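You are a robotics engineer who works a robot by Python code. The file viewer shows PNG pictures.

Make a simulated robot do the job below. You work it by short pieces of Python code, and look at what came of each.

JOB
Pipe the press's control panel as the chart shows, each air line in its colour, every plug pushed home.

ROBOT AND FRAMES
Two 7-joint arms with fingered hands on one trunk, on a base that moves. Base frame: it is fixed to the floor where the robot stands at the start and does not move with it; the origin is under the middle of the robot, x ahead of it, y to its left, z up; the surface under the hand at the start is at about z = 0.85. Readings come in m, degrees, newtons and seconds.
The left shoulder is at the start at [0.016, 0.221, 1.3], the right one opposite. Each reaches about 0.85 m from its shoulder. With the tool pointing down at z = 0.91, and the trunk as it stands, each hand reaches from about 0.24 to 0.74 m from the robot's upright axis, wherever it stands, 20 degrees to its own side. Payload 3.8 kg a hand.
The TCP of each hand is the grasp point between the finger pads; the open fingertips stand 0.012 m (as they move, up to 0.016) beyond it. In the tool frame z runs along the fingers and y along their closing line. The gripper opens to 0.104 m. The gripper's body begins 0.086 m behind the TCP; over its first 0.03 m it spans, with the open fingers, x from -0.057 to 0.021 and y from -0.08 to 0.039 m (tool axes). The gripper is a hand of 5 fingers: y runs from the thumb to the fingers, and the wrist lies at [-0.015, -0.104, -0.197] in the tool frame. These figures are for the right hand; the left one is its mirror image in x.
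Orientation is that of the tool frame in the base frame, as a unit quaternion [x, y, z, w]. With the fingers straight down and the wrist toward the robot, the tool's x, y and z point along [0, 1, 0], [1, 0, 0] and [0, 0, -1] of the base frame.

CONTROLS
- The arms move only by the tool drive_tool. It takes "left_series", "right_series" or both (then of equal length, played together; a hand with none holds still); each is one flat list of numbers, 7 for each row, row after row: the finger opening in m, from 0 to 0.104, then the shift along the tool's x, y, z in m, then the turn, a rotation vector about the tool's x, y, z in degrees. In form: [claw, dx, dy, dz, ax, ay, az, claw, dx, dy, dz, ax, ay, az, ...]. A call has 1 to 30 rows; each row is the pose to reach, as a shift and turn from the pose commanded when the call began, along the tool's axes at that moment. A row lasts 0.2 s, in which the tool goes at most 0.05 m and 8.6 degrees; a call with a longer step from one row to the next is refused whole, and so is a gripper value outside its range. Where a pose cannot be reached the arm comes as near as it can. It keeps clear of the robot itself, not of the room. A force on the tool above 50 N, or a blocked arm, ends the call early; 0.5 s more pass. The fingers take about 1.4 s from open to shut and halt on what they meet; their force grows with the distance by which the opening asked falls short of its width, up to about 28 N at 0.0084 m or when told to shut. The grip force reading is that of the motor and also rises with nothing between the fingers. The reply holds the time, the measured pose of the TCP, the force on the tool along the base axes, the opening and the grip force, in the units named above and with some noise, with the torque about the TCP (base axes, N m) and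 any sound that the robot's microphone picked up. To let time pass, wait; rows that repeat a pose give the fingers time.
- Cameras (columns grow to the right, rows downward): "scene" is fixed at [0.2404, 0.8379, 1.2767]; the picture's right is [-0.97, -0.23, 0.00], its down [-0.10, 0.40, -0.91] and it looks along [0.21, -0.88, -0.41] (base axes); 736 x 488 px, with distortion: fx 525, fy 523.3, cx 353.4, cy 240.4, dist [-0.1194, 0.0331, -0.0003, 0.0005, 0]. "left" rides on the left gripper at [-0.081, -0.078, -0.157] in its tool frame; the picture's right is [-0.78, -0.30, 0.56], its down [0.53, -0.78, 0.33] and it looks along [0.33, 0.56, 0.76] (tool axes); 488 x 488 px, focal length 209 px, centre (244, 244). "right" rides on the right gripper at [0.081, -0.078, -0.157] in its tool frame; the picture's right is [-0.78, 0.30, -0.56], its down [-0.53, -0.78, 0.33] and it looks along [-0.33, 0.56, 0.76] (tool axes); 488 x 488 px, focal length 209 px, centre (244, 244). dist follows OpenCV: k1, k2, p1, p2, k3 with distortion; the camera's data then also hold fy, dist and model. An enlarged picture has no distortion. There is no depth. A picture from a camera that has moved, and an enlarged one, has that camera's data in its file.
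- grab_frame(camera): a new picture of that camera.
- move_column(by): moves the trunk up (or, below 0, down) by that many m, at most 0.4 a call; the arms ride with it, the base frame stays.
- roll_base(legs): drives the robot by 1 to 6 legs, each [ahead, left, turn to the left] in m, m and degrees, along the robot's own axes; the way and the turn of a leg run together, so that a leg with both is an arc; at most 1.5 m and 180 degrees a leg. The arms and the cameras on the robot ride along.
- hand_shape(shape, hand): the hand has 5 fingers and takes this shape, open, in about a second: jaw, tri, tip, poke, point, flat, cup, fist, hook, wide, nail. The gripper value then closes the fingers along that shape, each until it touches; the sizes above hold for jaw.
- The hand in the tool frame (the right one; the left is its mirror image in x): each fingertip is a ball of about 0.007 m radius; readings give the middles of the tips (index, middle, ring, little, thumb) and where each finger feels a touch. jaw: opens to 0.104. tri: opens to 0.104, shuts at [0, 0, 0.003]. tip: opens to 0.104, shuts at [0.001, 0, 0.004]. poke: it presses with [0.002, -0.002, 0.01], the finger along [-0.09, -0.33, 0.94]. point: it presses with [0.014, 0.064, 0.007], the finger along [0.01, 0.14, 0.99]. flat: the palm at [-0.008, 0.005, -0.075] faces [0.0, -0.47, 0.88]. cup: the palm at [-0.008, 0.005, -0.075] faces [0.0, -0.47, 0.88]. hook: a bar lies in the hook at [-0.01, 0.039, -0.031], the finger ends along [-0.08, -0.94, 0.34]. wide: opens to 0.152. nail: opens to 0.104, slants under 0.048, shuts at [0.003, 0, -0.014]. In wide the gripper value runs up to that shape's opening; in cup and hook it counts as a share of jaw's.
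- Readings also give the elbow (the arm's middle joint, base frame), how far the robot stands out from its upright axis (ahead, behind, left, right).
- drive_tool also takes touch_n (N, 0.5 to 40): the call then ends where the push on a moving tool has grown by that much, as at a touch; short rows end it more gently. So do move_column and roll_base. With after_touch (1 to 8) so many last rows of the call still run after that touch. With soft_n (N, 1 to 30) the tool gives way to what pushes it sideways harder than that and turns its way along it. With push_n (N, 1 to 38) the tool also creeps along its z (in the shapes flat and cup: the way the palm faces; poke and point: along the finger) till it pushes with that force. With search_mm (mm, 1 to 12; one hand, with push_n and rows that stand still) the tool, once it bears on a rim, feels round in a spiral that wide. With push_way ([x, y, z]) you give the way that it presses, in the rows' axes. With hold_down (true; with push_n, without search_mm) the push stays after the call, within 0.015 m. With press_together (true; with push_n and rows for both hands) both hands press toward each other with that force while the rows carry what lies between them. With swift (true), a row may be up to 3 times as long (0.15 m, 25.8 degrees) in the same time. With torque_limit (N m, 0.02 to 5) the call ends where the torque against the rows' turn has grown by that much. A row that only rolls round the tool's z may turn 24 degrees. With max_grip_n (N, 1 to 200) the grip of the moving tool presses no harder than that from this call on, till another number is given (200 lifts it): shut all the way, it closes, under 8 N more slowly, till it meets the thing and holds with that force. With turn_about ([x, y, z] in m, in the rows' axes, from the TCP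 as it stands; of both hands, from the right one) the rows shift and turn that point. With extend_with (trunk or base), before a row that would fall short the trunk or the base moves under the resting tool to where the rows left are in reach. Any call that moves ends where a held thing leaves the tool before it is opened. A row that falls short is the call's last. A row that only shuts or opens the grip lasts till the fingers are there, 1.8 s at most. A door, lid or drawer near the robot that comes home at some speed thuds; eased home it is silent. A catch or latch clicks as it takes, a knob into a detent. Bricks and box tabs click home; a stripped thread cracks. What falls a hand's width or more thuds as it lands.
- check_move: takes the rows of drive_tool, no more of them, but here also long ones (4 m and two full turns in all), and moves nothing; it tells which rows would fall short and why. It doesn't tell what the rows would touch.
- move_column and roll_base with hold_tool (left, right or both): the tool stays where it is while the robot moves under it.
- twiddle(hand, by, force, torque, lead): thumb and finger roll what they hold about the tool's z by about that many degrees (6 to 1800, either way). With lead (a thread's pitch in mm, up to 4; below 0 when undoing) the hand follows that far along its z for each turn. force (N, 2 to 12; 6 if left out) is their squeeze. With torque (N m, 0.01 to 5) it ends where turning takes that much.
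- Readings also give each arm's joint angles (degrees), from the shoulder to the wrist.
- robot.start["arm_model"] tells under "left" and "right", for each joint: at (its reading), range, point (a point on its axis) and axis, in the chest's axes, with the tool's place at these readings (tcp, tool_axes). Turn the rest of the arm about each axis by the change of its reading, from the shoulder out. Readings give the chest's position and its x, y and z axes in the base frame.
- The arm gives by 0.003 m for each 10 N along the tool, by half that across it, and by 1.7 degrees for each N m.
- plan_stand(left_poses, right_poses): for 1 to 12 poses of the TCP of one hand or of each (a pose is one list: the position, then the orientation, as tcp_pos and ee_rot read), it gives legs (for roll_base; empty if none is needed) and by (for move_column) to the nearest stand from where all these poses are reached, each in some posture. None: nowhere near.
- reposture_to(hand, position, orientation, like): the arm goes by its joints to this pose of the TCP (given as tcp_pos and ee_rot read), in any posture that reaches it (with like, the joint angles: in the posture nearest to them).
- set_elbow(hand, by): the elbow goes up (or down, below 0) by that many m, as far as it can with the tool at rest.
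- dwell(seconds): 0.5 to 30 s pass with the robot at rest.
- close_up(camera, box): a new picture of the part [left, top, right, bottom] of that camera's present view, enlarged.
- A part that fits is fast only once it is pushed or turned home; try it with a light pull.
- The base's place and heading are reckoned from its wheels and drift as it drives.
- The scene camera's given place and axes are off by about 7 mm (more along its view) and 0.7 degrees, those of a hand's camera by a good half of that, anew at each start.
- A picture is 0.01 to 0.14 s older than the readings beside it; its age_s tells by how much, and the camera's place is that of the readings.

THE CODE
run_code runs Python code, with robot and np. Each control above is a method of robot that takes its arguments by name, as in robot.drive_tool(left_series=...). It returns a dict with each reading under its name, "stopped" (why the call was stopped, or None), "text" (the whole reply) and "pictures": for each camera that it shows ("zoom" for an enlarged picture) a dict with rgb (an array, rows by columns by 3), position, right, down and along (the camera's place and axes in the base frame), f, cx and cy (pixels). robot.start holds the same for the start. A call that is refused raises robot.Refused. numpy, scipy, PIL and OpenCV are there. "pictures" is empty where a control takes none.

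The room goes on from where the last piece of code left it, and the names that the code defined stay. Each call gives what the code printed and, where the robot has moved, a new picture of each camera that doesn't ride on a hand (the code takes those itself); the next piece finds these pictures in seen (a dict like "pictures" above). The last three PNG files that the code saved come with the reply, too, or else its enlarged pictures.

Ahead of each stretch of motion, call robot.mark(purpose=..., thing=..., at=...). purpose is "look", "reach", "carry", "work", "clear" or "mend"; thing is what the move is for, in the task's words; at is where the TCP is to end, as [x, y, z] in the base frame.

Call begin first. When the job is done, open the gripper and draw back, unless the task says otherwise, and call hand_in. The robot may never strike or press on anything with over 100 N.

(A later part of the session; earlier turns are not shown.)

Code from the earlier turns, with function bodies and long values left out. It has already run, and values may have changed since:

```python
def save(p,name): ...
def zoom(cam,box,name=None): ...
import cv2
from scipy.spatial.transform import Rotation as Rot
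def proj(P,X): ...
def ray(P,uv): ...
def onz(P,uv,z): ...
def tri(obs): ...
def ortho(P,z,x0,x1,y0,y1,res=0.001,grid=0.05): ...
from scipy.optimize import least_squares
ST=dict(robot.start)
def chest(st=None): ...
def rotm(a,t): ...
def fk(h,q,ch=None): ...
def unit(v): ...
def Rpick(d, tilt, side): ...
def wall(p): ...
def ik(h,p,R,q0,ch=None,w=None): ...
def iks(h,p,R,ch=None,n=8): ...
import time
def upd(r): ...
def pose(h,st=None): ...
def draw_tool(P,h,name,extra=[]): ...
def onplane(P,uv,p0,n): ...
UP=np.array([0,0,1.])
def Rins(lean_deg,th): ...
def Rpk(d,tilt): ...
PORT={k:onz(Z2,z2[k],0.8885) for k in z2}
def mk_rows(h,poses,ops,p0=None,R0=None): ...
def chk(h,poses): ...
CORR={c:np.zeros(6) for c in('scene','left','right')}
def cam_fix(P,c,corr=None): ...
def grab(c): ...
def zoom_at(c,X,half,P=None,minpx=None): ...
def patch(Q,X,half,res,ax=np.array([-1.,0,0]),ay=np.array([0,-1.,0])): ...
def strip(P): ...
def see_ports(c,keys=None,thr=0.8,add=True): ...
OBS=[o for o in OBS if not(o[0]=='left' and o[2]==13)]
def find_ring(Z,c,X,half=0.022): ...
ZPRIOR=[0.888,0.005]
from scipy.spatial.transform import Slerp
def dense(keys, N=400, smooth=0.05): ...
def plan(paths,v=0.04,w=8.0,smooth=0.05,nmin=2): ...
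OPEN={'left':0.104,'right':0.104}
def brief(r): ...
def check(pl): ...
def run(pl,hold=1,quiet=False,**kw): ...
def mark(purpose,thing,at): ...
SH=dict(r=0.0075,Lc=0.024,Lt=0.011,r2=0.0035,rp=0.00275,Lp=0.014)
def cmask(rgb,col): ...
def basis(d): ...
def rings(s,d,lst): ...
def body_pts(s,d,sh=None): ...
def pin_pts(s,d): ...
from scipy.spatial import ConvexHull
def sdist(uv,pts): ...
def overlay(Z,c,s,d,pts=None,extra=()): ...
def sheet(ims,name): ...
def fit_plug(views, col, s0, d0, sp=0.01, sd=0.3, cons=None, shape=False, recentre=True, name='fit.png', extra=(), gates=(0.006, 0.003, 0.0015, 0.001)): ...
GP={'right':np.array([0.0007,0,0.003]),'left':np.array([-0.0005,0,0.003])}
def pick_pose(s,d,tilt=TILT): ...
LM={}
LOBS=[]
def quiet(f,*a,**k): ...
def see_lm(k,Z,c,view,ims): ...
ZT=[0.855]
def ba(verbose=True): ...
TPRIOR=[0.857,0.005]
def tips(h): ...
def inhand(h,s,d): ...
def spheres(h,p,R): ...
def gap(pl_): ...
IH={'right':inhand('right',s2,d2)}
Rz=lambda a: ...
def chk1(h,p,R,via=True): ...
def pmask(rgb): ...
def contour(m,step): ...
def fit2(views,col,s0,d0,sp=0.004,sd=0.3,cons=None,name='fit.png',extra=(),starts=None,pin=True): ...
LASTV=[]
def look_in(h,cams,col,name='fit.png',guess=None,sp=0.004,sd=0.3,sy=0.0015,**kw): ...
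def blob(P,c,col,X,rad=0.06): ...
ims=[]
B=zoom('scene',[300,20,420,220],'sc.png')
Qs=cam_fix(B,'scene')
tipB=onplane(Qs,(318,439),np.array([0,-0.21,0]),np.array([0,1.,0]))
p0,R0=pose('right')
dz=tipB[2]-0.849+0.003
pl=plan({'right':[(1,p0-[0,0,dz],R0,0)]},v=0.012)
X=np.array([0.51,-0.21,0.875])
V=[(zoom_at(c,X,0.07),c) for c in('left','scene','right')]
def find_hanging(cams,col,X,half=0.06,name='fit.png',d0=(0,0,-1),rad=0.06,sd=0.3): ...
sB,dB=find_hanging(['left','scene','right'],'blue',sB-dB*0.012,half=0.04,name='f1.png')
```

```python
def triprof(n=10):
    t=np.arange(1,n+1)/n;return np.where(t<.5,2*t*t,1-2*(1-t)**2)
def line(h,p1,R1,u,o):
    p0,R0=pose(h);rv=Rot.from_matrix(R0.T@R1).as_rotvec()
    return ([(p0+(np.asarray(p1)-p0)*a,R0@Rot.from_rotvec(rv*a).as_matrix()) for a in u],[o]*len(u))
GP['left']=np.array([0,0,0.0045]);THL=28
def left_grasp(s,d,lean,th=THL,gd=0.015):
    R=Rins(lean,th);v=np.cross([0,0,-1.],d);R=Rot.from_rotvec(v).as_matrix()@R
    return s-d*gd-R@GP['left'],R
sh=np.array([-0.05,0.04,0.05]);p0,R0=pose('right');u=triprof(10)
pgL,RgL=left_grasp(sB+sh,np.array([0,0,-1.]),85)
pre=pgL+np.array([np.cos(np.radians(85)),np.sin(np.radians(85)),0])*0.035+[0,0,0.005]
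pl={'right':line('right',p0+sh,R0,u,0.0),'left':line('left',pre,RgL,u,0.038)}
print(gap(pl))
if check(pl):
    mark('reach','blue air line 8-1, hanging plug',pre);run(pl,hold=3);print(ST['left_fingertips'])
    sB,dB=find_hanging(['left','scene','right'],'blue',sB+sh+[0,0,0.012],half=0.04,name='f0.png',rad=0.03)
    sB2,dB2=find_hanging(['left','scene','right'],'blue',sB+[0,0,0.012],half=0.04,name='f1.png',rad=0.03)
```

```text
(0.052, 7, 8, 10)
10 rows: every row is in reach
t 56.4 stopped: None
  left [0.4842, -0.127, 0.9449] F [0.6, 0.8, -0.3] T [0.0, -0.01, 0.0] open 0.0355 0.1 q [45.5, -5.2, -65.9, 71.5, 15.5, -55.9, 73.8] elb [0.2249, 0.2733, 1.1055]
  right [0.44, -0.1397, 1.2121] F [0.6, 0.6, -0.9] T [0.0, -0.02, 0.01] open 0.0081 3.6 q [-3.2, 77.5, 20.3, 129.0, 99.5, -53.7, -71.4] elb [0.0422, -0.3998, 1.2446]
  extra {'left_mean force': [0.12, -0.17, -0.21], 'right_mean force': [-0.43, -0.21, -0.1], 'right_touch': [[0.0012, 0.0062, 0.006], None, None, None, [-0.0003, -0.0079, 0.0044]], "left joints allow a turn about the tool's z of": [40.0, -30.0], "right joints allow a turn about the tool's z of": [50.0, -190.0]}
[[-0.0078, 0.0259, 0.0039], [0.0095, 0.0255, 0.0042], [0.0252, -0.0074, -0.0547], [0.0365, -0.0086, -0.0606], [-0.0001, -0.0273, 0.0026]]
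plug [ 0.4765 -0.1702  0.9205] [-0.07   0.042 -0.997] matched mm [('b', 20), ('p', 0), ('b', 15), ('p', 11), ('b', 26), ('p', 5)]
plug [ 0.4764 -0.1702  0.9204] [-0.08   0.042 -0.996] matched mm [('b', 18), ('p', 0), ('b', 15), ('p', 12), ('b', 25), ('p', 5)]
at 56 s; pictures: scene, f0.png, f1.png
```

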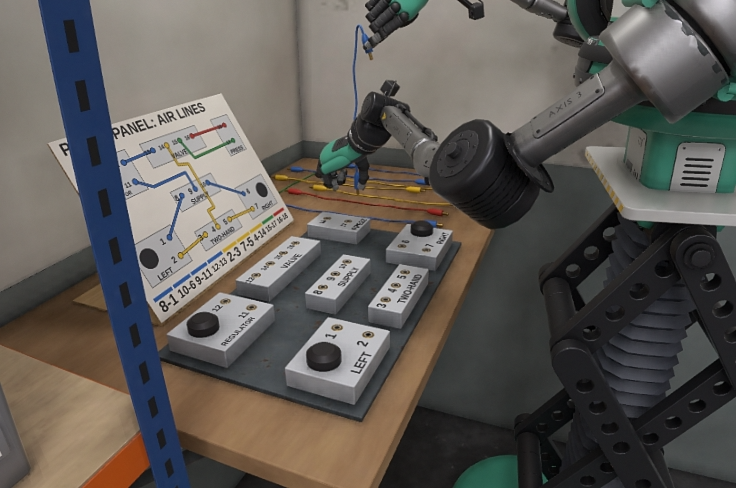

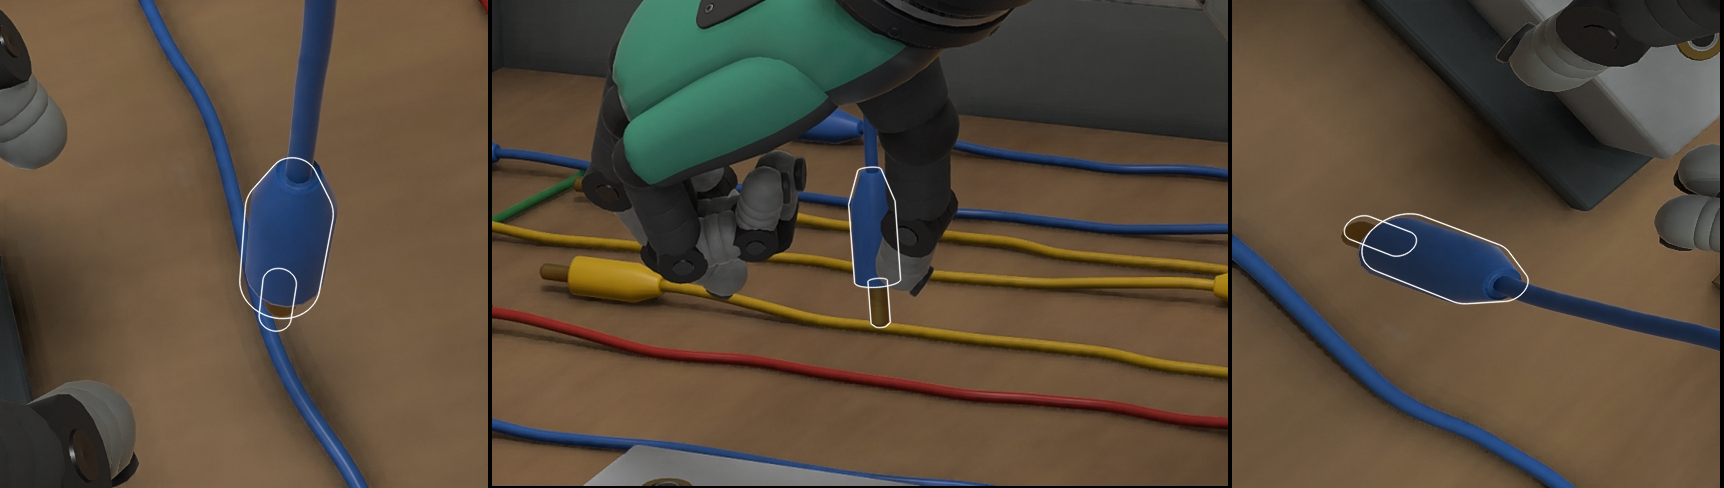

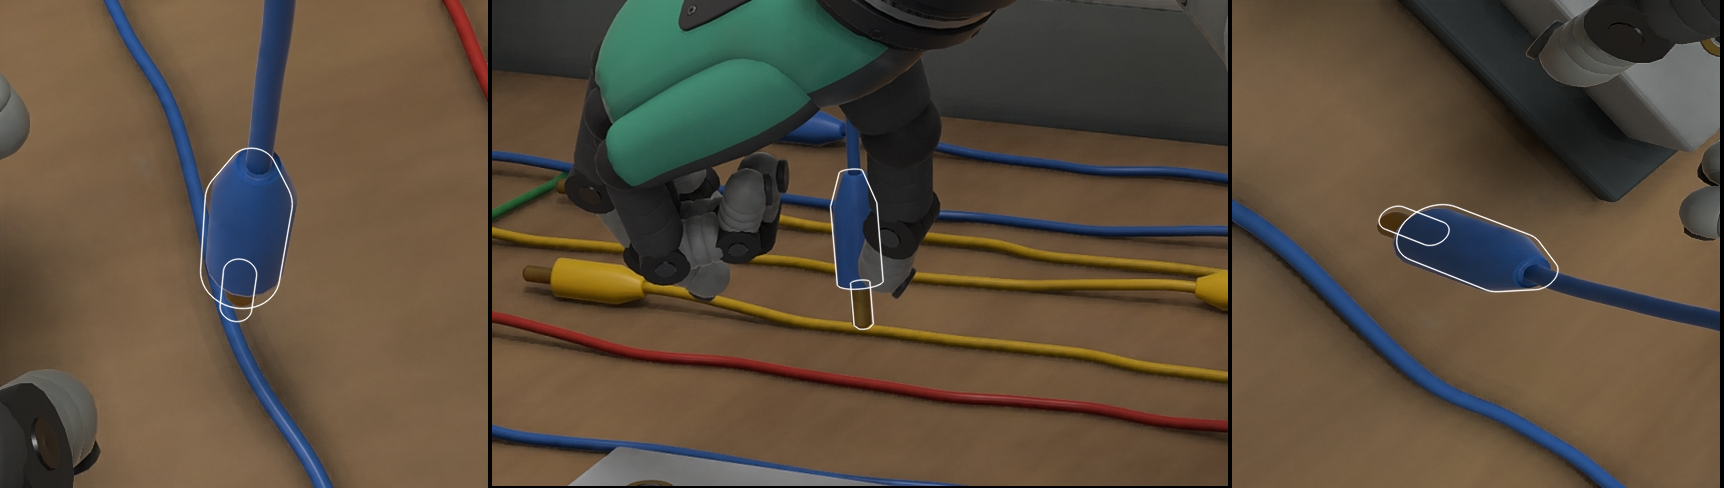

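```python
GP['left']=np.array([0.0005,0,0.0045])
pgL,RgL=left_grasp(sB+[0.001,0,0],unit([-0.03,0.02,-1.]),85)
ps,_=line('left',pgL,RgL,triprof(5),0);ps+= [ps[-1]]*3
mark('reach','blue air line 8-1, hanging plug',pgL)
r=run({'left':(ps,[0.036,0.034,0.032,0.03,0.026,0,0,0])},hold=1,max_grip_n=9);print(ST['left_fingertips'])
p,R=pose('left');IH['left']=(R.T@(sB-p),R.T@dB)
look_in('left',['left','scene','right'],'blue',sy=0.003)
```

```text
t 59.6 stopped: None
  left [0.4766, -0.17, 0.9415] F [0.3, -0.3, 0.3] T [0.01, 0.0, 0.01] open 0.0054 6.6 q [55.0, -12.2, -77.1, 59.7, 22.5, -52.6, 82.8] elb [0.243, 0.2376, 1.1412]
  right [0.4402, -0.1401, 1.212] F [-0.5, 0.4, 1.1] T [0.02, -0.01, -0.01] open 0.009 4.2 q [-3.3, 77.4, 20.4, 129.0, 99.5, -53.9, -71.5] elb [0.0422, -0.3998, 1.2446]
  extra {'left_mean force': [-0.17, -0.04, -0.05], 'left_touch': [[-0.0052, 0.0044, 0.003], [0.005, 0.0035, 0.007], None, None, [0.0004, -0.0087, 0.0035]], 'right_mean force': [0.34, -0.15, -0.31], 'right_touch': [[0.0014, 0.0051, 0.005], None, None, None, [0.0018, -0.0077, 0.004]], "left joints allow a turn about the tool's z of": [40.0, -20.0]}
[[-0.0092, 0.0071, 0.0043], [0.009, 0.0066, 0.0047], [0.0239, -0.0073, -0.061], [0.0345, -0.0088, -0.0668], [0.0, -0.0143, 0.0033]]
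plug [ 0.4768 -0.1722  0.9173] [-0.104  0.06  -0.993] matched mm [('b', 18), ('b', 25), ('p', 14), ('b', 2), ('p', 6)]
in hand left [0.0091 0.0011 0.0225] [ 0.499 -0.079  0.863] angle 30.1
  grasp 20.8 mm behind shoulder, axis 0.3 mm out past pads, y 2.8
at 60 s; pictures: scene, fit.png
```

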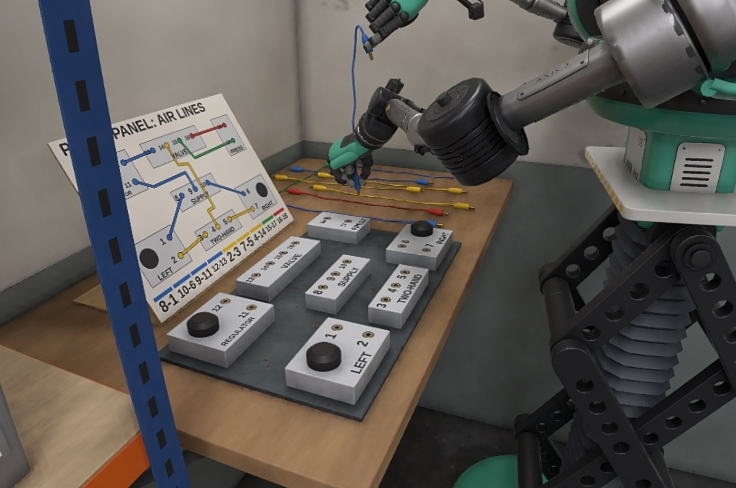

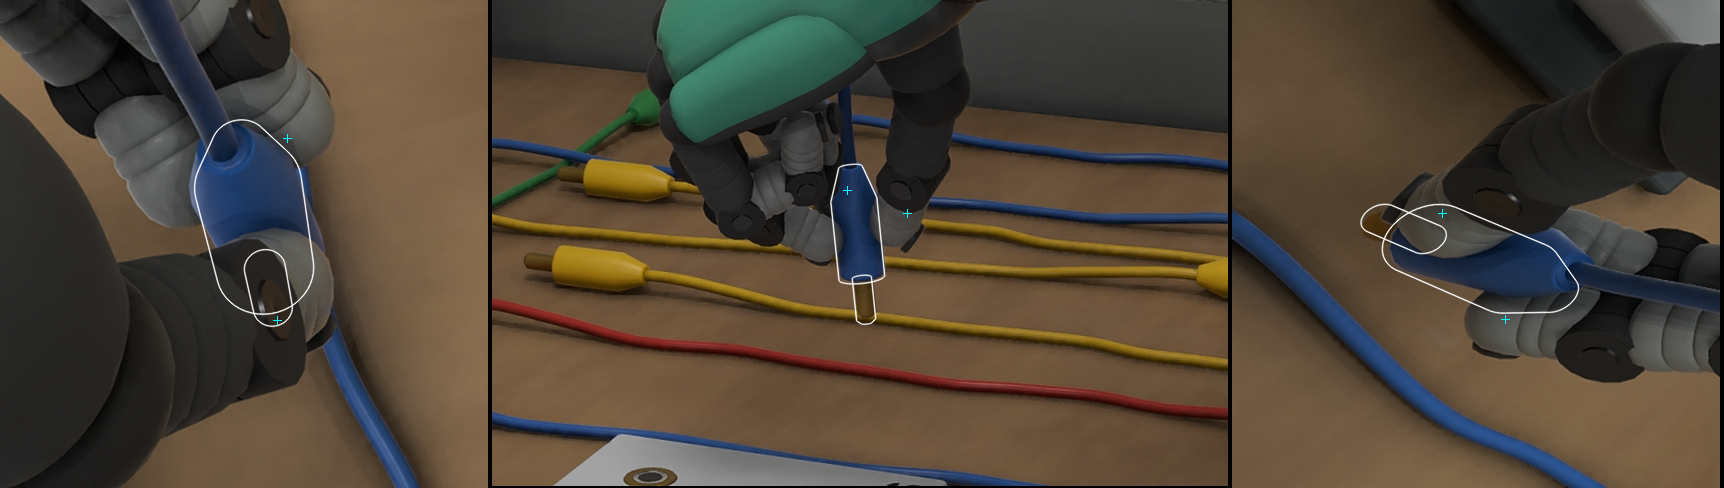

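```python
IH['left']=(np.array([0.0005,-0.001,0.0045])+0.016*unit([0.49,-0.05,0.87]),unit([0.49,-0.05,0.87]))
def ins_pose(h,port,lean,clear,ih=None):
    a,b=ih or IH[h];th=np.degrees(np.arctan2(b[0],b[2]));R=Rins(lean,th);d=R@b
    R=Rot.from_rotvec(np.cross(d,[0,0,-1.])).as_matrix()@R
    return PORT[port]+[0,0,SH['Lp']+clear]-R@a,R
def hold0(pl):
    return {h:(ps,[0.0]*len(ps)) for h,(ps,os) in pl.items()}
def span(pl): 
    d=[np.linalg.norm(a[0]-b[0]) for a,b in zip(pl['left'][0],pl['right'][0])];return np.round([d[0],max(d),min(d)],3)
pR,RR=ins_pose('right',8,180,0.016);pL,RL=ins_pose('left',1,90,0.016)
r0,l0=pose('right'),pose('left')
pl=hold0(plan({'right':[(0.3,np.array([0.445,-0.11,1.16]),RR,0),(0.72,np.array([0.45,0.15,1.05]),RR,0),(1,pR,RR,0)],
               'left':[(0.3,np.array([0.455,-0.02,1.0]),l0[1],0),(0.72,np.array([0.405,0.27,1.04]),RL,0),(1,pL,RL,0)]},v=0.035,smooth=0.08))
print(gap(pl),span(pl))
if check(pl):
    mark('carry','blue air line 8-1',pR);run(pl,hold=2)
    sheet([grab('left')['rgb'],grab('right')['rgb']],'hands.png')
```

```text
(0.002, 4, 8, 3) [0.263 0.263 0.107]
18 rows: every row is in reach
t 62.1 stopped: stopped in row 11 (right hand): the held thing left the tool; the commanded pose is now the measured one
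  left [0.4347, 0.1028, 1.0167] F [-0.1, 0.9, -0.5] T [0.02, -0.02, 0.02] open 0.0039 7.0 q [51.9, 45.0, -70.1, 121.4, 33.2, -59.9, 83.6] elb [0.1972, 0.5148, 1.1643]
  right [0.4469, -0.002, 1.1121] F [-0.8, -0.2, -0.3] T [0.01, 0.04, 0.01] open 0.0 1.8 q [13.0, 52.0, -24.5, 138.8, 39.3, -48.2, -54.9] elb [0.0839, -0.3363, 1.1218]
  extra {'left_touch': [[-0.0057, 0.0031, 0.0035], [0.005, 0.004, 0.0067], None, None, [-0.0004, -0.0078, 0.0032]], "left joints allow a turn about the tool's z of": [40.0, -110.0], "right joints allow a turn about the tool's z of": [70.0, -230.0], 'heard': 'thud', 'stopped in row 11 (right hand)': 'the held thing left the tool; the commanded pose is now the measured one'}
at 62 s; pictures: scene, hands.png
```

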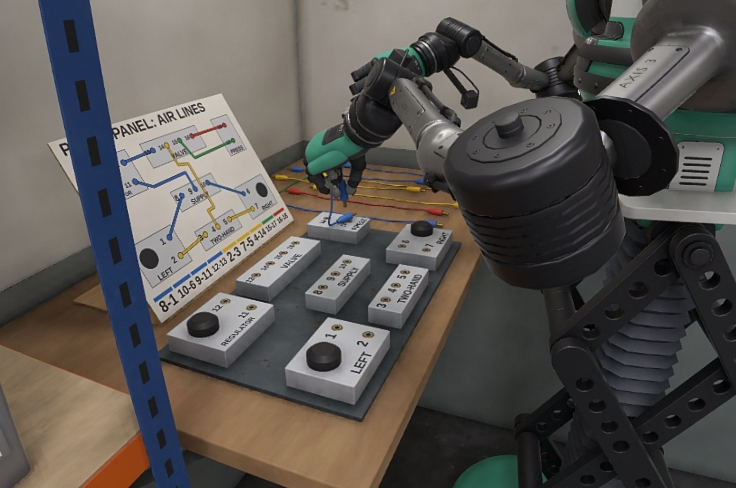

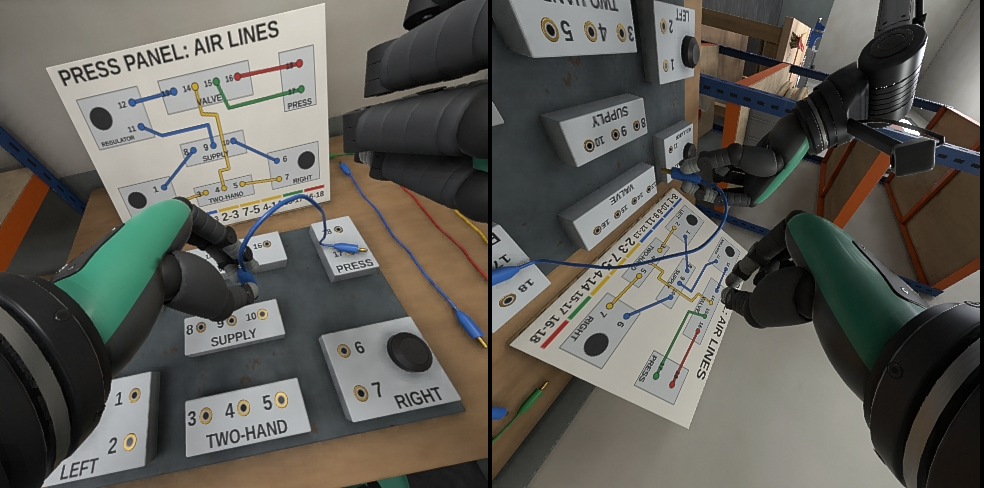

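```python
sA,dA=find_hanging(['left','scene','right'],'blue',[0.48,-0.06,0.892],half=0.06,d0=(-0.6,-0.8,0),sd=0.6,name='f0.png')
look_in('left',['left','scene','right'],'blue',sy=0.003,name='f1.png')
```

```text
plug [ 0.4704 -0.0787  0.8972] [-0.58  -0.791  0.194] matched mm [('b', 50), ('p', 10), ('b', 43), ('p', 11), ('b', 3), ('p', 0)]
plug [0.4339 0.0992 0.9961] [-0.026 -0.124 -0.992] matched mm [('b', 13), ('p', 0), ('b', 24), ('p', 10), ('b', 26), ('p', 14)]
in hand left [ 0.0063 -0.0008  0.0199] [ 0.348 -0.027  0.937] angle 20.4
  grasp 17.4 mm behind shoulder, axis -1.9 mm out past pads, y -0.3
at 63 s; pictures: f0.png, f1.png
```

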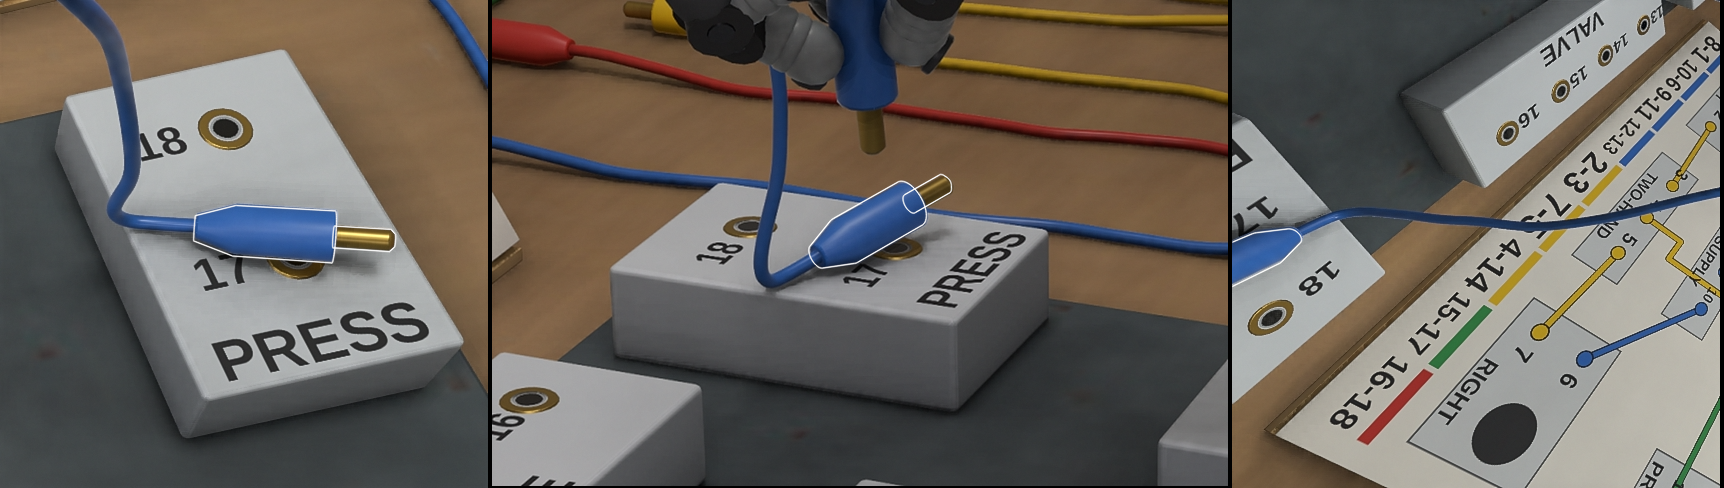

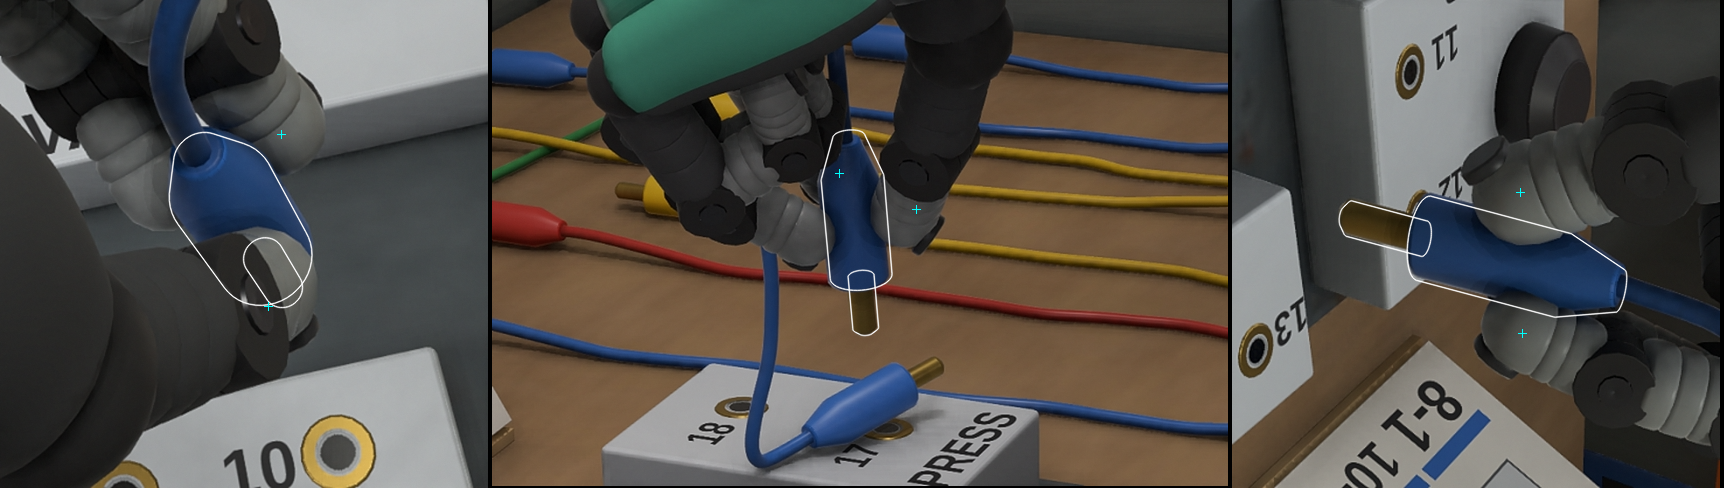

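```python
def Rst(h,lean,th):
    R=Rins(lean,th)
    return R if h=='left' else R@np.diag([-1.,-1,1])
GP['right']=np.array([-0.0005,0,0.0045])
r0,l0=pose('right'),pose('left');RW=(np.array([0.475,-0.135,0.955]),Rst('right',-90,25));OPEN['right']=0.0
pl=plan({'right':[(0.35,np.array([0.46,-0.13,1.10]),Slerp([0,1],Rot.from_matrix([r0[1],RW[1]]))(0.3).as_matrix(),0.02),(1,RW[0],RW[1],0.04)],
         'left':[(0.45,l0[0],l0[1],0),(1,np.array([0.47,0.0,1.14]),Rins(88,21),0)]},smooth=0.08)
pl['left']=(pl['left'][0],[0.0]*len(pl['left'][0]))
g=gap(pl);print(g)
if check(pl) and g[0]>0.02:
    mark('mend','blue air line 8-1, loose plug',RW[0]);run(pl,hold=0)
    r=upd(robot.hand_shape(shape='tri',hand='right'));OPEN['right']=0.104
    sheet([grab('left')['rgb'],grab('right')['rgb']],'hands.png')
```

```text
(0.053, 0, 8, 3)
17 rows: every row is in reach
t 66.9 stopped: None
  left [0.4689, 0.0007, 1.1414] F [-0.2, 0.4, -0.6] T [0.05, 0.0, -0.01] open 0.0052 6.4 q [71.2, 18.1, -67.1, 105.4, 42.5, -83.0, 81.9] elb [0.2899, 0.3931, 1.2151]
  right [0.4749, -0.1312, 0.9548] F [0.0, -0.2, 0.1] T [-0.02, 0.01, -0.01] open 0.04 0.1 q [2.6, 35.4, -2.2, 109.0, 49.1, -63.5, 20.2] elb [0.0522, -0.2811, 1.0646]
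  extra {'left_touch': [[-0.0065, 0.0029, 0.0032], [0.0061, 0.0044, 0.007], None, None, [0.0001, -0.0083, 0.0036]], "left joints allow a turn about the tool's z of": [180.0, -120.0], "right joints allow a turn about the tool's z of": [80.0, -180.0]}
at 68 s; pictures: scene, hands.png
```

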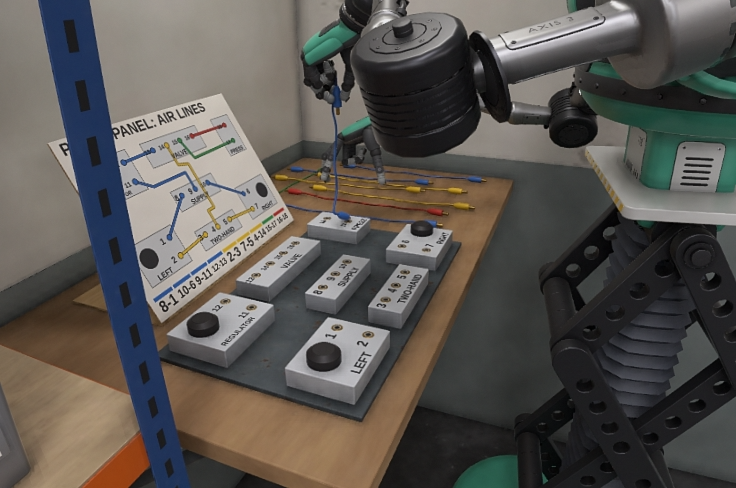

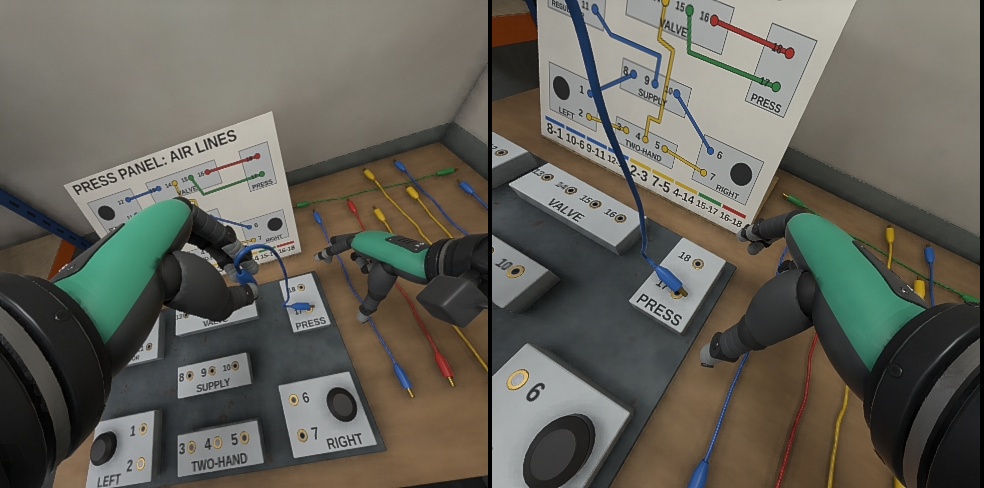

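```python
for c in('left','right'): print(c,see_ports(c,thr=0.88))
import inspect
def ba(verbose=True,vsig=(0.0015,0.003)):
    keys=sorted(PORT);lk=sorted({o[2] for o in LOBS});allk=keys+lk;n=len(allk);ALL=OBS+LOBS
    cams=['scene','left','right'];views=sorted({o[1] for o in ALL if o[0]!='scene'});pre=[]
    for c,v,k,Z,uv in ALL:
        M=np.stack([Z['right'],Z['down'],Z['along']],1);u,_,vt=np.linalg.svd(M);M=u@vt
        pre.append((cams.index(c),views.index(v) if c!='scene' else -1,allk.index(k),M,np.asarray(Z['position']),unit([(uv[0]-Z['cx'])/Z['f'],(uv[1]-Z['cy'])/Z['f'],1])))
    ci,vi,ki=[np.array([p[i] for p in pre]) for i in range(3)];Ms=np.array([p[3] for p in pre]);Os=np.array([p[4] for p in pre]);Ds=np.array([p[5] for p in pre])
    sig=np.array([[.006]*3+[.012]*3,[.003]*3+[.006]*3,[.003]*3+[.006]*3]);vs=np.array([vsig[0]]*3+[vsig[1]]*3);wt=np.where(ki<18,0.00015,0.0004)[:,None]
    def res(x,raw=False):
        P=np.c_[x[:2*n].reshape(n,2),np.r_[np.full(18,x[2*n]),np.full(n-18,x[2*n+1])]];C=x[2*n+2:2*n+20].reshape(3,6);V=np.r_[x[2*n+20:].reshape(-1,6),np.zeros((1,6))]
        E=C[ci]+V[vi];Xc=np.einsum('nji,nj->ni',Ms,P[ki]-Os)-E[:,:3];Xc=Rot.from_rotvec(E[:,3:]).inv().apply(Xc)
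        r=Xc-Ds*(Xc*Ds).sum(1)[:,None]
        if raw: return np.linalg.norm(r,axis=1)
        return np.r_[(r/wt).ravel(),(C/sig).ravel(),(V[:-1]/vs).ravel(),(x[2*n]-ZPRIOR[0])/ZPRIOR[1],(x[2*n+1]-TPRIOR[0])/TPRIOR[1]]
    x0=np.r_[np.array([PORT[k][:2] for k in keys]+[LM[k][:2] for k in lk]).ravel(),PORT[1][2],ZT[0],np.concatenate([CORR[c] for c in cams]),np.zeros(6*len(views))]
    x=least_squares(res,x0,loss='soft_l1',f_scale=3,x_scale=0.001).x
    for i,k in enumerate(allk): (PORT if i<18 else LM)[k]=np.r_[x[2*i:2*i+2],x[2*n+(i>=18)]]
    ZT[0]=x[2*n+1]
    for i,c in enumerate(cams): CORR[c]=x[2*n+2+6*i:2*n+8+6*i]
    if verbose:
        r=res(x,True);print('rms mm %.2f max %.2f zport %.4f zplug %.4f'%(np.sqrt((r**2).mean())*1e3,r.max()*1e3,x[2*n],ZT[0]))
        for c in cams: print(c,(CORR[c][:3]*1e3).round(1),np.degrees(CORR[c][3:]).round(2))
        V=x[2*n+20:].reshape(-1,6);print('view shifts mm',(np.linalg.norm(V[:,:3],axis=1)*1e3).round(1),'deg',np.degrees(np.linalg.norm(V[:,3:],axis=1)).round(2))
TPRIOR=[0.8557,0.001];ba()
l0=pose('left');r0=pose('right');zs=np.cumsum([0.006,0.009,0.009,0.008,0.007,0.007,0.007,0.007,0.008,0.009,0.008,0.004,0.001]);u=np.minimum(1,zs/0.04)
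psL=[(l0[0]+[0.004*a,-0.022*a,z],l0[1]) for a,z in zip(u,zs)]
pl={'left':(psL,[0.0]*len(psL)),'right':line('right',[0.478,-0.115,0.958],r0[1],triprof(len(psL)),0.04)}
print(gap(pl))
mark('mend','blue air line 8-1, loose plug',psL[-1][0]);run(pl,hold=4)
sA,dA=find_hanging(['right','scene','left'],'blue',[0.48,-0.06,0.955],half=0.06,name='f0.png')
```

```text
left {1: (0.97, [1.3, 1.8]), 2: (0.97, [1.4, 1.6]), 3: (0.97, [1.5, 2.0]), 4: (0.97, [1.7, 2.2]), 5: (0.97, [1.7, 2.3]), 6: (0.98, [1.8, 2.6]), 7: (0.97, [1.9, 2.5]), 8: (0.97, [1.3, 2.2]), 9: (0.97, [1.4, 2.3]), 10: (0.97, [1.5, 2.5]), 11: (0.94, [1.0, 1.9]), 18: (0.98, [1.5, 3.0])}
right {6: (0.96, [0.7, 4.2]), 10: (0.96, [0.6, 4.4]), 14: (0.89, [0.9, 5.0]), 16: (0.96, [0.8, 4.6]), 18: (0.96, [0.6, 4.3])}
rms mm 0.16 max 1.11 zport 0.8848 zplug 0.8558
scene [3.7 0.5 1.5] [-0.15 -0.41  0.84]
left [-0.8  2.3  1.2] [-0.14  0.28 -0.38]
right [-0.  -3.4  0.3] [ 0.06  0.09 -0.05]
view shifts mm [2.3 2.1 0.7 1.  2.2 1.7] deg [0.12 0.11 0.04 0.2  0.06 0.12]
(0.092, 4, 10, 8)
t 75.3 stopped: None
  left [0.4744, -0.0202, 1.2316] F [0.1, -0.7, 0.4] T [0.03, 0.0, 0.0] open 0.0056 6.3 q [80.0, 10.4, -60.8, 97.8, 48.6, -90.4, 78.9] elb [0.3011, 0.3564, 1.2586]
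  right [0.4777, -0.1149, 0.9598] F [0.4, -0.2, 0.3] T [0.02, 0.0, -0.01] open 0.0393 0.1 q [4.0, 34.4, -4.1, 110.0, 46.7, -64.5, 22.5] elb [0.0551, -0.2781, 1.0577]
  extra {'left_mean force': [-0.36, -0.05, -0.01], 'left_touch': [[-0.0053, 0.0024, 0.0023], [0.0061, 0.0047, 0.0047], None, None, [0.0, -0.0085, 0.0031]], 'right_mean force': [-0.38, 0.26, 0.05], "left joints allow a turn about the tool's z of": [150.0, -100.0], "right joints allow a turn about the tool's z of": [80.0, -180.0]}
plug [ 0.4915 -0.0631  0.9607] [ 0.08  -0.469 -0.88 ] matched mm [('b', 43), ('p', 4), ('b', 6), ('p', 6), ('b', 1), ('p', 0)]
at 75 s; pictures: scene, f0.png
```

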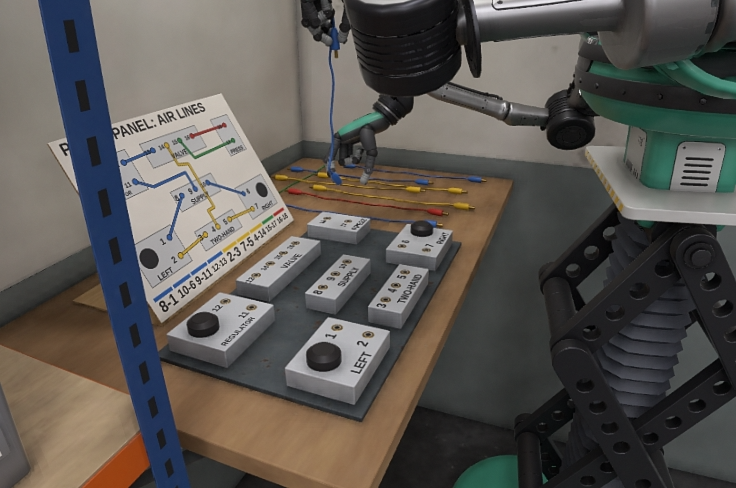

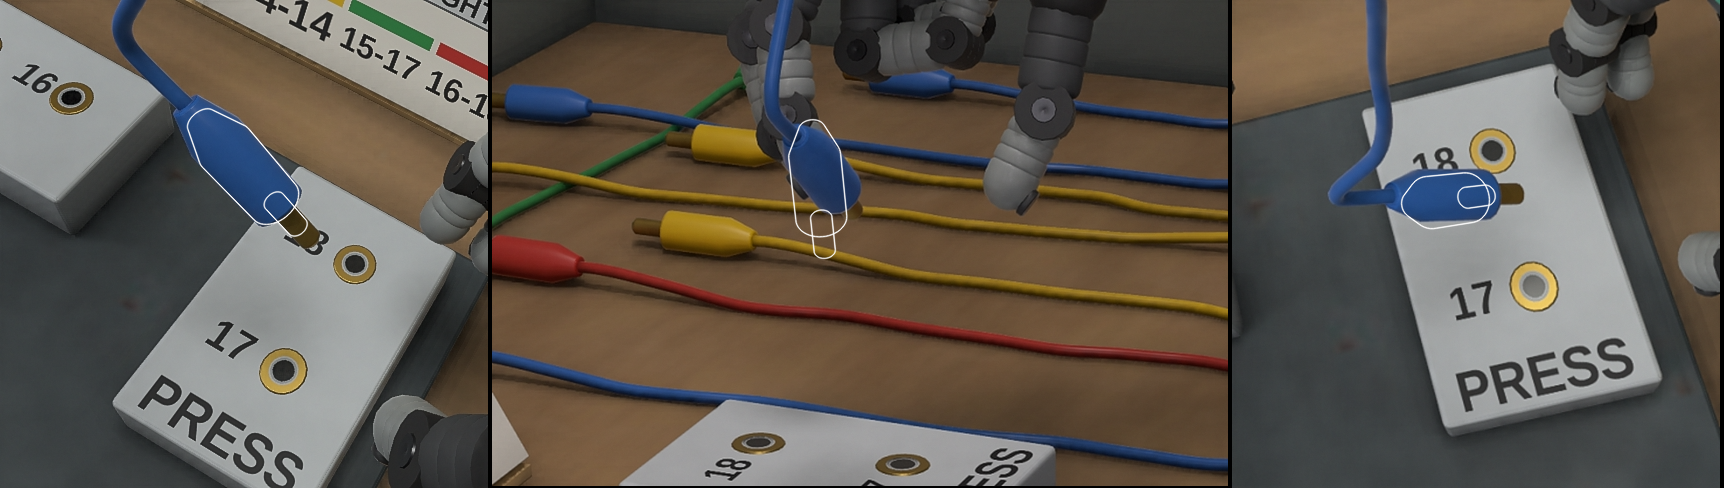

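```python
sA,dA=find_hanging(['right','scene','left'],'blue',[0.485,-0.055,0.972],half=0.045,name='f0.png',d0=(-0.3,-0.8,-0.5),sd=0.5)
def grasp_az(h,s,d,th,az,pinside,gd=0.015):
    e0=unit(np.cross(UP,d));e=Rot.from_rotvec(d*np.radians(az)).apply(e0);t=np.radians(th)
    z=d*np.cos(t)+e*np.sin(t);x=(d*np.sin(t)-e*np.cos(t))*pinside;R=np.stack([x,np.cross(z,x),z],1)
    return s-d*gd-R@GP[h],R
r0=pose('right');q0=np.array(ST['right_joint angles'])
for ps_ in(1,-1):
  for az in(-90,-60,-30,0,30,60):
    p,R=grasp_az('right',sA,dA,40,az,ps_);q,e=ik('right',p,R,q0)
    S,rr=spheres('right',p,R);kink=sA-dA*0.055;cord=kink+np.linspace(0,0.25,26)[:,None]*UP
    cg=(np.linalg.norm(S[:-1,None]-cord[None],axis=2)-rr[:-1,None]).min()
    print(ps_,az,'z',R[:,2].round(2),'y',R[:,1].round(2),'rot %.0f'%np.degrees(Rot.from_matrix(r0[1].T@R).magnitude()),'ik %.1f'%e,q.round(0),'cord %.3f'%cg,'low %.3f'%(S[:,2]-rr).min())
```

```text
plug [ 0.4839 -0.0698  0.9733] [-0.28  -0.873 -0.4  ] matched mm [('b', 52), ('p', 7), ('b', 13), ('p', 9), ('b', 1), ('p', 2)]
1 -90 z [-0.14 -0.42 -0.9 ] y [-0.95  0.31 -0.  ] rot 162 ik 8.9 [  86.   -6. -145.   18.  145. -113. -136.] cord -0.015 low 0.969
1 -60 z [ 0.16 -0.55 -0.82] y [-0.76  0.46 -0.46] rot 150 ik 0.0 [  66.   18.  -67.   65.   68. -113.  -94.] cord -0.015 low 0.969
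1 -30 z [ 0.35 -0.72 -0.6 ] y [-0.37  0.48 -0.79] rot 140 ik 0.0 [  61.   25.  -70.   86.   50. -106.  -68.] cord 0.003 low 0.963
1 0 z [ 0.4  -0.86 -0.31] y [ 0.12  0.38 -0.92] rot 133 ik 0.0 [  50.   22.  -67.   94.   16. -108.  -51.] cord 0.003 low 0.950
1 30 z [ 0.28 -0.96 -0.01] y [ 0.58  0.18 -0.79] rot 129 ik 0.0 [  45.   15.  -72.   87.  -13. -110.  -33.] cord 0.003 low 0.937
1 60 z [ 0.02 -0.98  0.2 ] y [ 0.89 -0.07 -0.46] rot 128 ik 0.0 [  43.    5.  -74.   65.  -36. -113.  -14.] cord 0.003 low 0.882
-1 -90 z [-0.14 -0.42 -0.9 ] y [ 0.95 -0.31  0.  ] rot 54 ik 0.0 [  34.   16.  -43.   99.  -12. -109.   40.] cord -0.028 low 0.968
-1 -60 z [ 0.16 -0.55 -0.82] y [ 0.76 -0.46  0.46] rot 67 ik 0.0 [ 14.  -2. -34.  98. -62. -94.  48.] cord -0.014 low 0.968
-1 -30 z [ 0.35 -0.72 -0.6 ] y [ 0.37 -0.48  0.79] rot 89 ik 0.0 [  9. -13. -29.  81. -97. -90.  81.] cord 0.008 low 0.964
-1 0 z [ 0.4  -0.86 -0.31] y [-0.12 -0.38  0.92] rot 113 ik 0.0 [  25.  -16.  -31.   46. -103. -113.  115.] cord 0.021 low 0.887
-1 30 z [ 0.28 -0.96 -0.01] y [-0.58 -0.18  0.79] rot 140 ik 78.8 [  23.  -21.   -8.   45. -128. -113.  139.] cord 0.022 low 0.835
-1 60 z [ 0.02 -0.98  0.2 ] y [-0.89  0.07  0.46] rot 166 ik 172.0 [  23.  -21.    3.   52. -132. -113.  159.] cord 0.022 low 0.823
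at 75 s; pictures: f0.png
```

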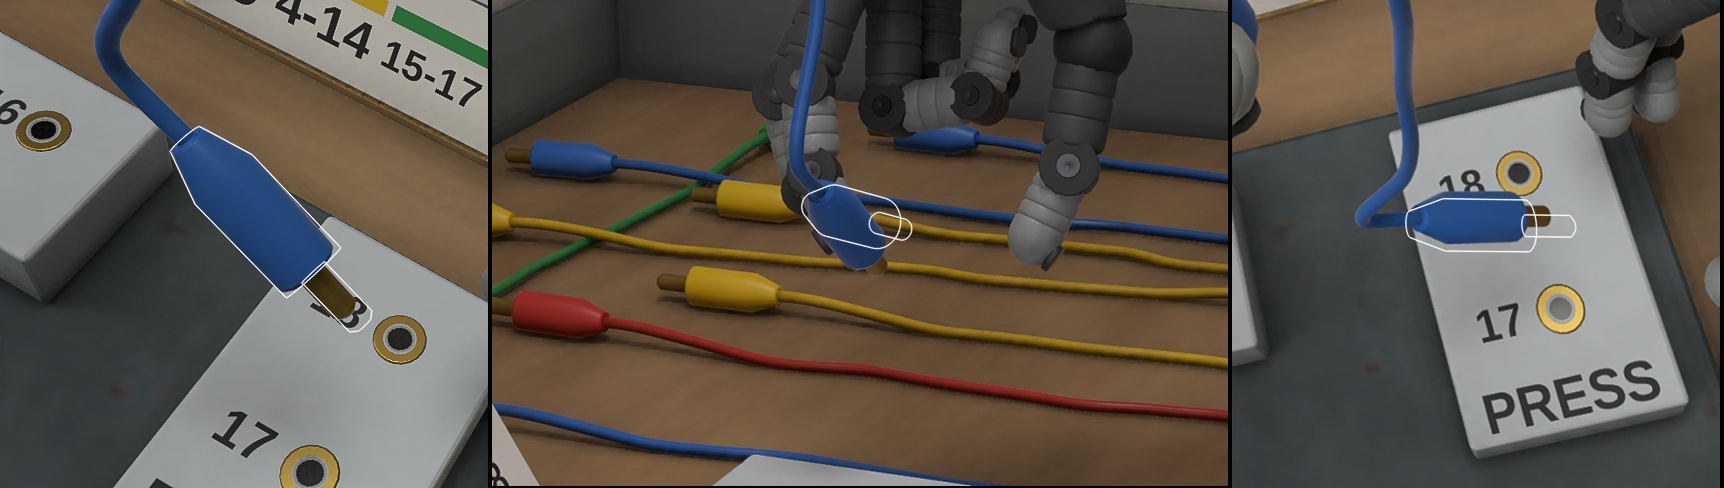

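```python
def fib(n):
    i=np.arange(n)+.5;ph=np.arccos(1-2*i/n);t=np.pi*(1+5**.5)*i;return np.c_[np.cos(t)*np.sin(ph),np.sin(t)*np.sin(ph),np.cos(ph)]
REG={}
def camq(Z,c):
    Q=cam_fix(Z,c)
    return cam_fix(Q,c,REG[c]) if c in REG else Q
def draw(Q,s,d,extra=()):
    im=np.ascontiguousarray(np.asarray(Q['rgb']).astype(np.uint8)).copy()
    for X in (body_pts(s,d),pin_pts(s,d)):
        uv=proj(Q,X)-0.5;hh=uv[ConvexHull(uv).vertices];cv2.polylines(im,[(hh*16).astype(np.int32)],True,(255,255,255),1,cv2.LINE_AA,4)
    for X in extra:
        uv=proj(Q,X)-0.5;cv2.drawMarker(im,(int(round(uv[0])),int(round(uv[1]))),(0,255,255),cv2.MARKER_CROSS,9,1)
    if im.shape[1]>520:
        c0=int(np.clip(proj(Q,s)[0]-244,0,im.shape[1]-488));im=im[:,c0:c0+488]
    return cv2.resize(im,None,fx=0.8,fy=0.8,interpolation=cv2.INTER_AREA)
def hand_mask(rgb):
    hsv=cv2.cvtColor(cv2.GaussianBlur(np.asarray(rgb).astype(np.uint8),(0,0),1),cv2.COLOR_RGB2HSV);return (hsv[...,1]<70)|(hsv[...,2]<25)
def fit3(views,col,s0,d0,sp=0.004,sd=0.3,cons=None,name='fit.png',extra=(),voff=None,search=0.004,cone=25):
    # voff: per-view sigma of a sideways camera offset (0 for the reference view)
    views=[v for v in views if v[0] is not None];s0=np.array(s0,float);d0=unit(d0);V=[];piv=0.014;C0=s0-d0*piv;nv=len(views)
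    voff=[max(1e-5,(voff or {}).get(c,0.0003)) for Z,c in views]
    for Z,c in views:
        Q=camq(Z,c);ppm=Q['f']/((C0-Q['position'])@Q['along']);step=max(1,int(ppm*0.0005));mb=cmask(Z['rgb'],col);mp=pmask(Z['rgb'])
        L=[('u',contour(mb|mp,step))] if col=='yellow' else [('b',contour(mb,step)),('p',contour(mp,step))]
        V.append((Q,ppm,step,L,mb,mp,hand_mask(Z['rgb'])))
    # coarse search: for each direction, best shift of the outline in each view
    D=fib(2500);D=D[D@d0>np.cos(np.radians(cone))];D=D[::max(1,len(D)//130)];D=np.r_[[d0],D];prep=[];res_=0.0006
    for Q,ppm,step,L,mb,mp,hm in V:
        k=ppm*res_;n=int((0.034+search)/res_);uv0=proj(Q,C0);M=np.array([[1/k,0,n-(uv0[0]-.5)/k],[0,1/k,n-(uv0[1]-.5)/k]])
        w=lambda a:cv2.warpAffine(cv2.GaussianBlur(a.astype(np.float32),(0,0),max(.5,k/2)),M,(2*n+1,2*n+1))
        u=(mb|mp) if col=='yellow' else mb;pp=u if col=='yellow' else mp
        prep.append((Q,k,uv0,w(np.where(u>0,1,np.where(hm|(mp>0),-0.15,-1))),w(np.where(pp>0,1,np.where(hm|(mb>0),-0.1,-0.6)))))
    best=None;m=int(0.034/res_)
    for d in D:
        s=C0+d*piv;Xb,Xp=body_pts(s,d),pin_pts(s,d);tot=-(np.arccos(min(1,d@d0))/sd)**2*8;sh=[]
        for Q,k,uv0,Ib,Ip in prep:
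            Tb=np.zeros((2*m+1,2*m+1),np.uint8);Tp=Tb.copy()
            cv2.fillConvexPoly(Tb,cv2.convexHull(((proj(Q,Xb)-uv0)/k*8+m*8).astype(np.int32)),1,8,3);cv2.fillConvexPoly(Tp,cv2.convexHull(((proj(Q,Xp)-uv0)/k*8+m*8).astype(np.int32)),1,8,3);Tp[Tb>0]=0
            S=cv2.matchTemplate(Ib,Tb.astype(np.float32),cv2.TM_CCORR)+2*cv2.matchTemplate(Ip,Tp.astype(np.float32),cv2.TM_CCORR)
            h=S.shape[0]//2;yy,xx=np.mgrid[-h:h+1,-h:h+1];S=S-(yy**2+xx**2)*(res_/sp)**2*8
            i,j=np.unravel_index(S.argmax(),S.shape);tot+=S[i,j];sh.append(uv0+np.array([j-h,i-h])*k)
        if best is None or tot>best[0]: best=(tot,d,sh)
    _,d1,sh=best;A=np.eye(3)/sp**2;b_=A@C0
    for (Q,*_),uv,vo in zip(V,sh,voff):
        o,dd=ray(Q,uv);M=(np.eye(3)-np.outer(dd,dd))/(vo**2+0.0005**2);A=A+M;b_=b_+M@o
    C1=np.linalg.solve(A,b_);a,b=basis(d1)
    x=np.r_[C1-C0,0,0,np.concatenate([(uv-proj(v[0],C1))/v[1]*(vo**2/(vo**2+0.0005**2)) for v,uv,vo in zip(V,sh,voff)])]
    def un(x):
        d=unit(d1+(a*x[3]+b*x[4])*40);return C0+x[:3]+d*piv,d
    def err(i,kind,pts,Xb,Xp,x):
        Q,ppm=V[i][:2];pts=pts-x[5+2*i:7+2*i]*ppm
        if len(pts)==0: return np.zeros(0)
        e=sdist(proj(Q,Xb),pts) if kind=='b' else sdist(proj(Q,Xp),pts) if kind=='p' else np.minimum(sdist(proj(Q,Xb),pts),sdist(proj(Q,Xp),pts))
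        return (e+0.5)/ppm
    def select(x,gate):
        s,d=un(x);Xb,Xp=body_pts(s,d),pin_pts(s,d);sel=[]
        for i,(Q,ppm,step,L,*_) in enumerate(V):
            cord=proj(Q,rings(s,d,[(-0.034,0.0028),(-0.047,0.006)]))
            for kind,pts in L:
                if len(pts): k=(np.abs(err(i,kind,pts,Xb,Xp,x))<gate)&(sdist(cord,pts-x[5+2*i:7+2*i]*ppm)>0);sel.append((i,kind,pts[k]))
        return sel
    def res(x,sel,sc):
        s,d=un(x);Xb,Xp=body_pts(s,d),pin_pts(s,d);r=[]
        for i,kind,pts in sel:
            e=err(i,kind,pts,Xb,Xp,x);u=(e/sc)**2
            r.append(np.sign(e)*np.sqrt(np.where(e>0,np.log1p(u/2)*2,u/(1+u)))*sc/0.00025*np.sqrt(V[i][2]*1000/V[i][1]/3))
        r+=[x[:3]/sp,(d-d0)/sd,x[5:]/np.repeat(voff,2)]
        if cons is not None: r.append(np.atleast_1d(cons(s,d)))
        return np.concatenate(r)
    for gate,sc in((0.0025,0.001),(0.0015,0.0005),(0.0009,0.0003)):
        sel=select(x,gate);x=least_squares(res,x,args=(sel,sc),x_scale=0.001,max_nfev=15).x
    s,d=un(x);Xb,Xp=body_pts(s,d),pin_pts(s,d)
    info=[(views[i][1][0]+kind,round((np.abs(err(i,kind,pts,Xb,Xp,x))<0.0004).sum()*V[i][2]/V[i][1]*1000)) for i,kind,pts in sel]
    ims=[]
    for i,v in enumerate(V):
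        Q=dict(v[0]);Q['cx']=Q['cx']+x[5+2*i]*v[1];Q['cy']=Q['cy']+x[6+2*i]*v[1];ims.append(draw(Q,s,d,extra))
    if name: sheet(ims,name)
    print('plug',s.round(4),d.round(3),info,'offs',(x[5:]*1e3).round(1));return s,d
def find_hanging(cams,col,X,half=0.045,name='fit.png',d0=(0,0,-1),rad=0.05,cone=60):
    V=[(zoom_at(c,X,half),c) for c in cams];V=[v for v in V if v[0] is not None];ob=[blob(Z,c,col,X,rad) for Z,c in V]
    A=np.eye(3)*1e-3;b=A@np.asarray(X,float)
    for o in ob:
        if o is None: continue
        oo,dd=ray(*o);M=np.eye(3)-np.outer(dd,dd);A=A+M;b=b+M@oo
    C=np.linalg.solve(A,b);d0=unit(d0);LASTV[:]=V
    return fit3(V,col,C+d0*0.015,d0,sp=0.006,sd=0.6,name=name,voff={c:(0.0015 if i else 0) for i,c in enumerate(cams)},search=0.006,cone=cone)
t0=time.time();sA,dA=find_hanging(['right','scene','left'],'blue',[0.487,-0.055,0.975],d0=(-0.2,-0.7,-0.6));print(time.time()-t0)
```

```text
plug [ 0.4881 -0.0658  0.966 ] [-0.104 -0.708 -0.698] [('rb', 67), ('rp', 11), ('sb', 35), ('sp', 2), ('lb', 62), ('lp', 10)] offs [-0.   0.   0.1 -1.8  0.6 -2. ]
9.536779880523682
at 75 s; pictures: fit.png
```

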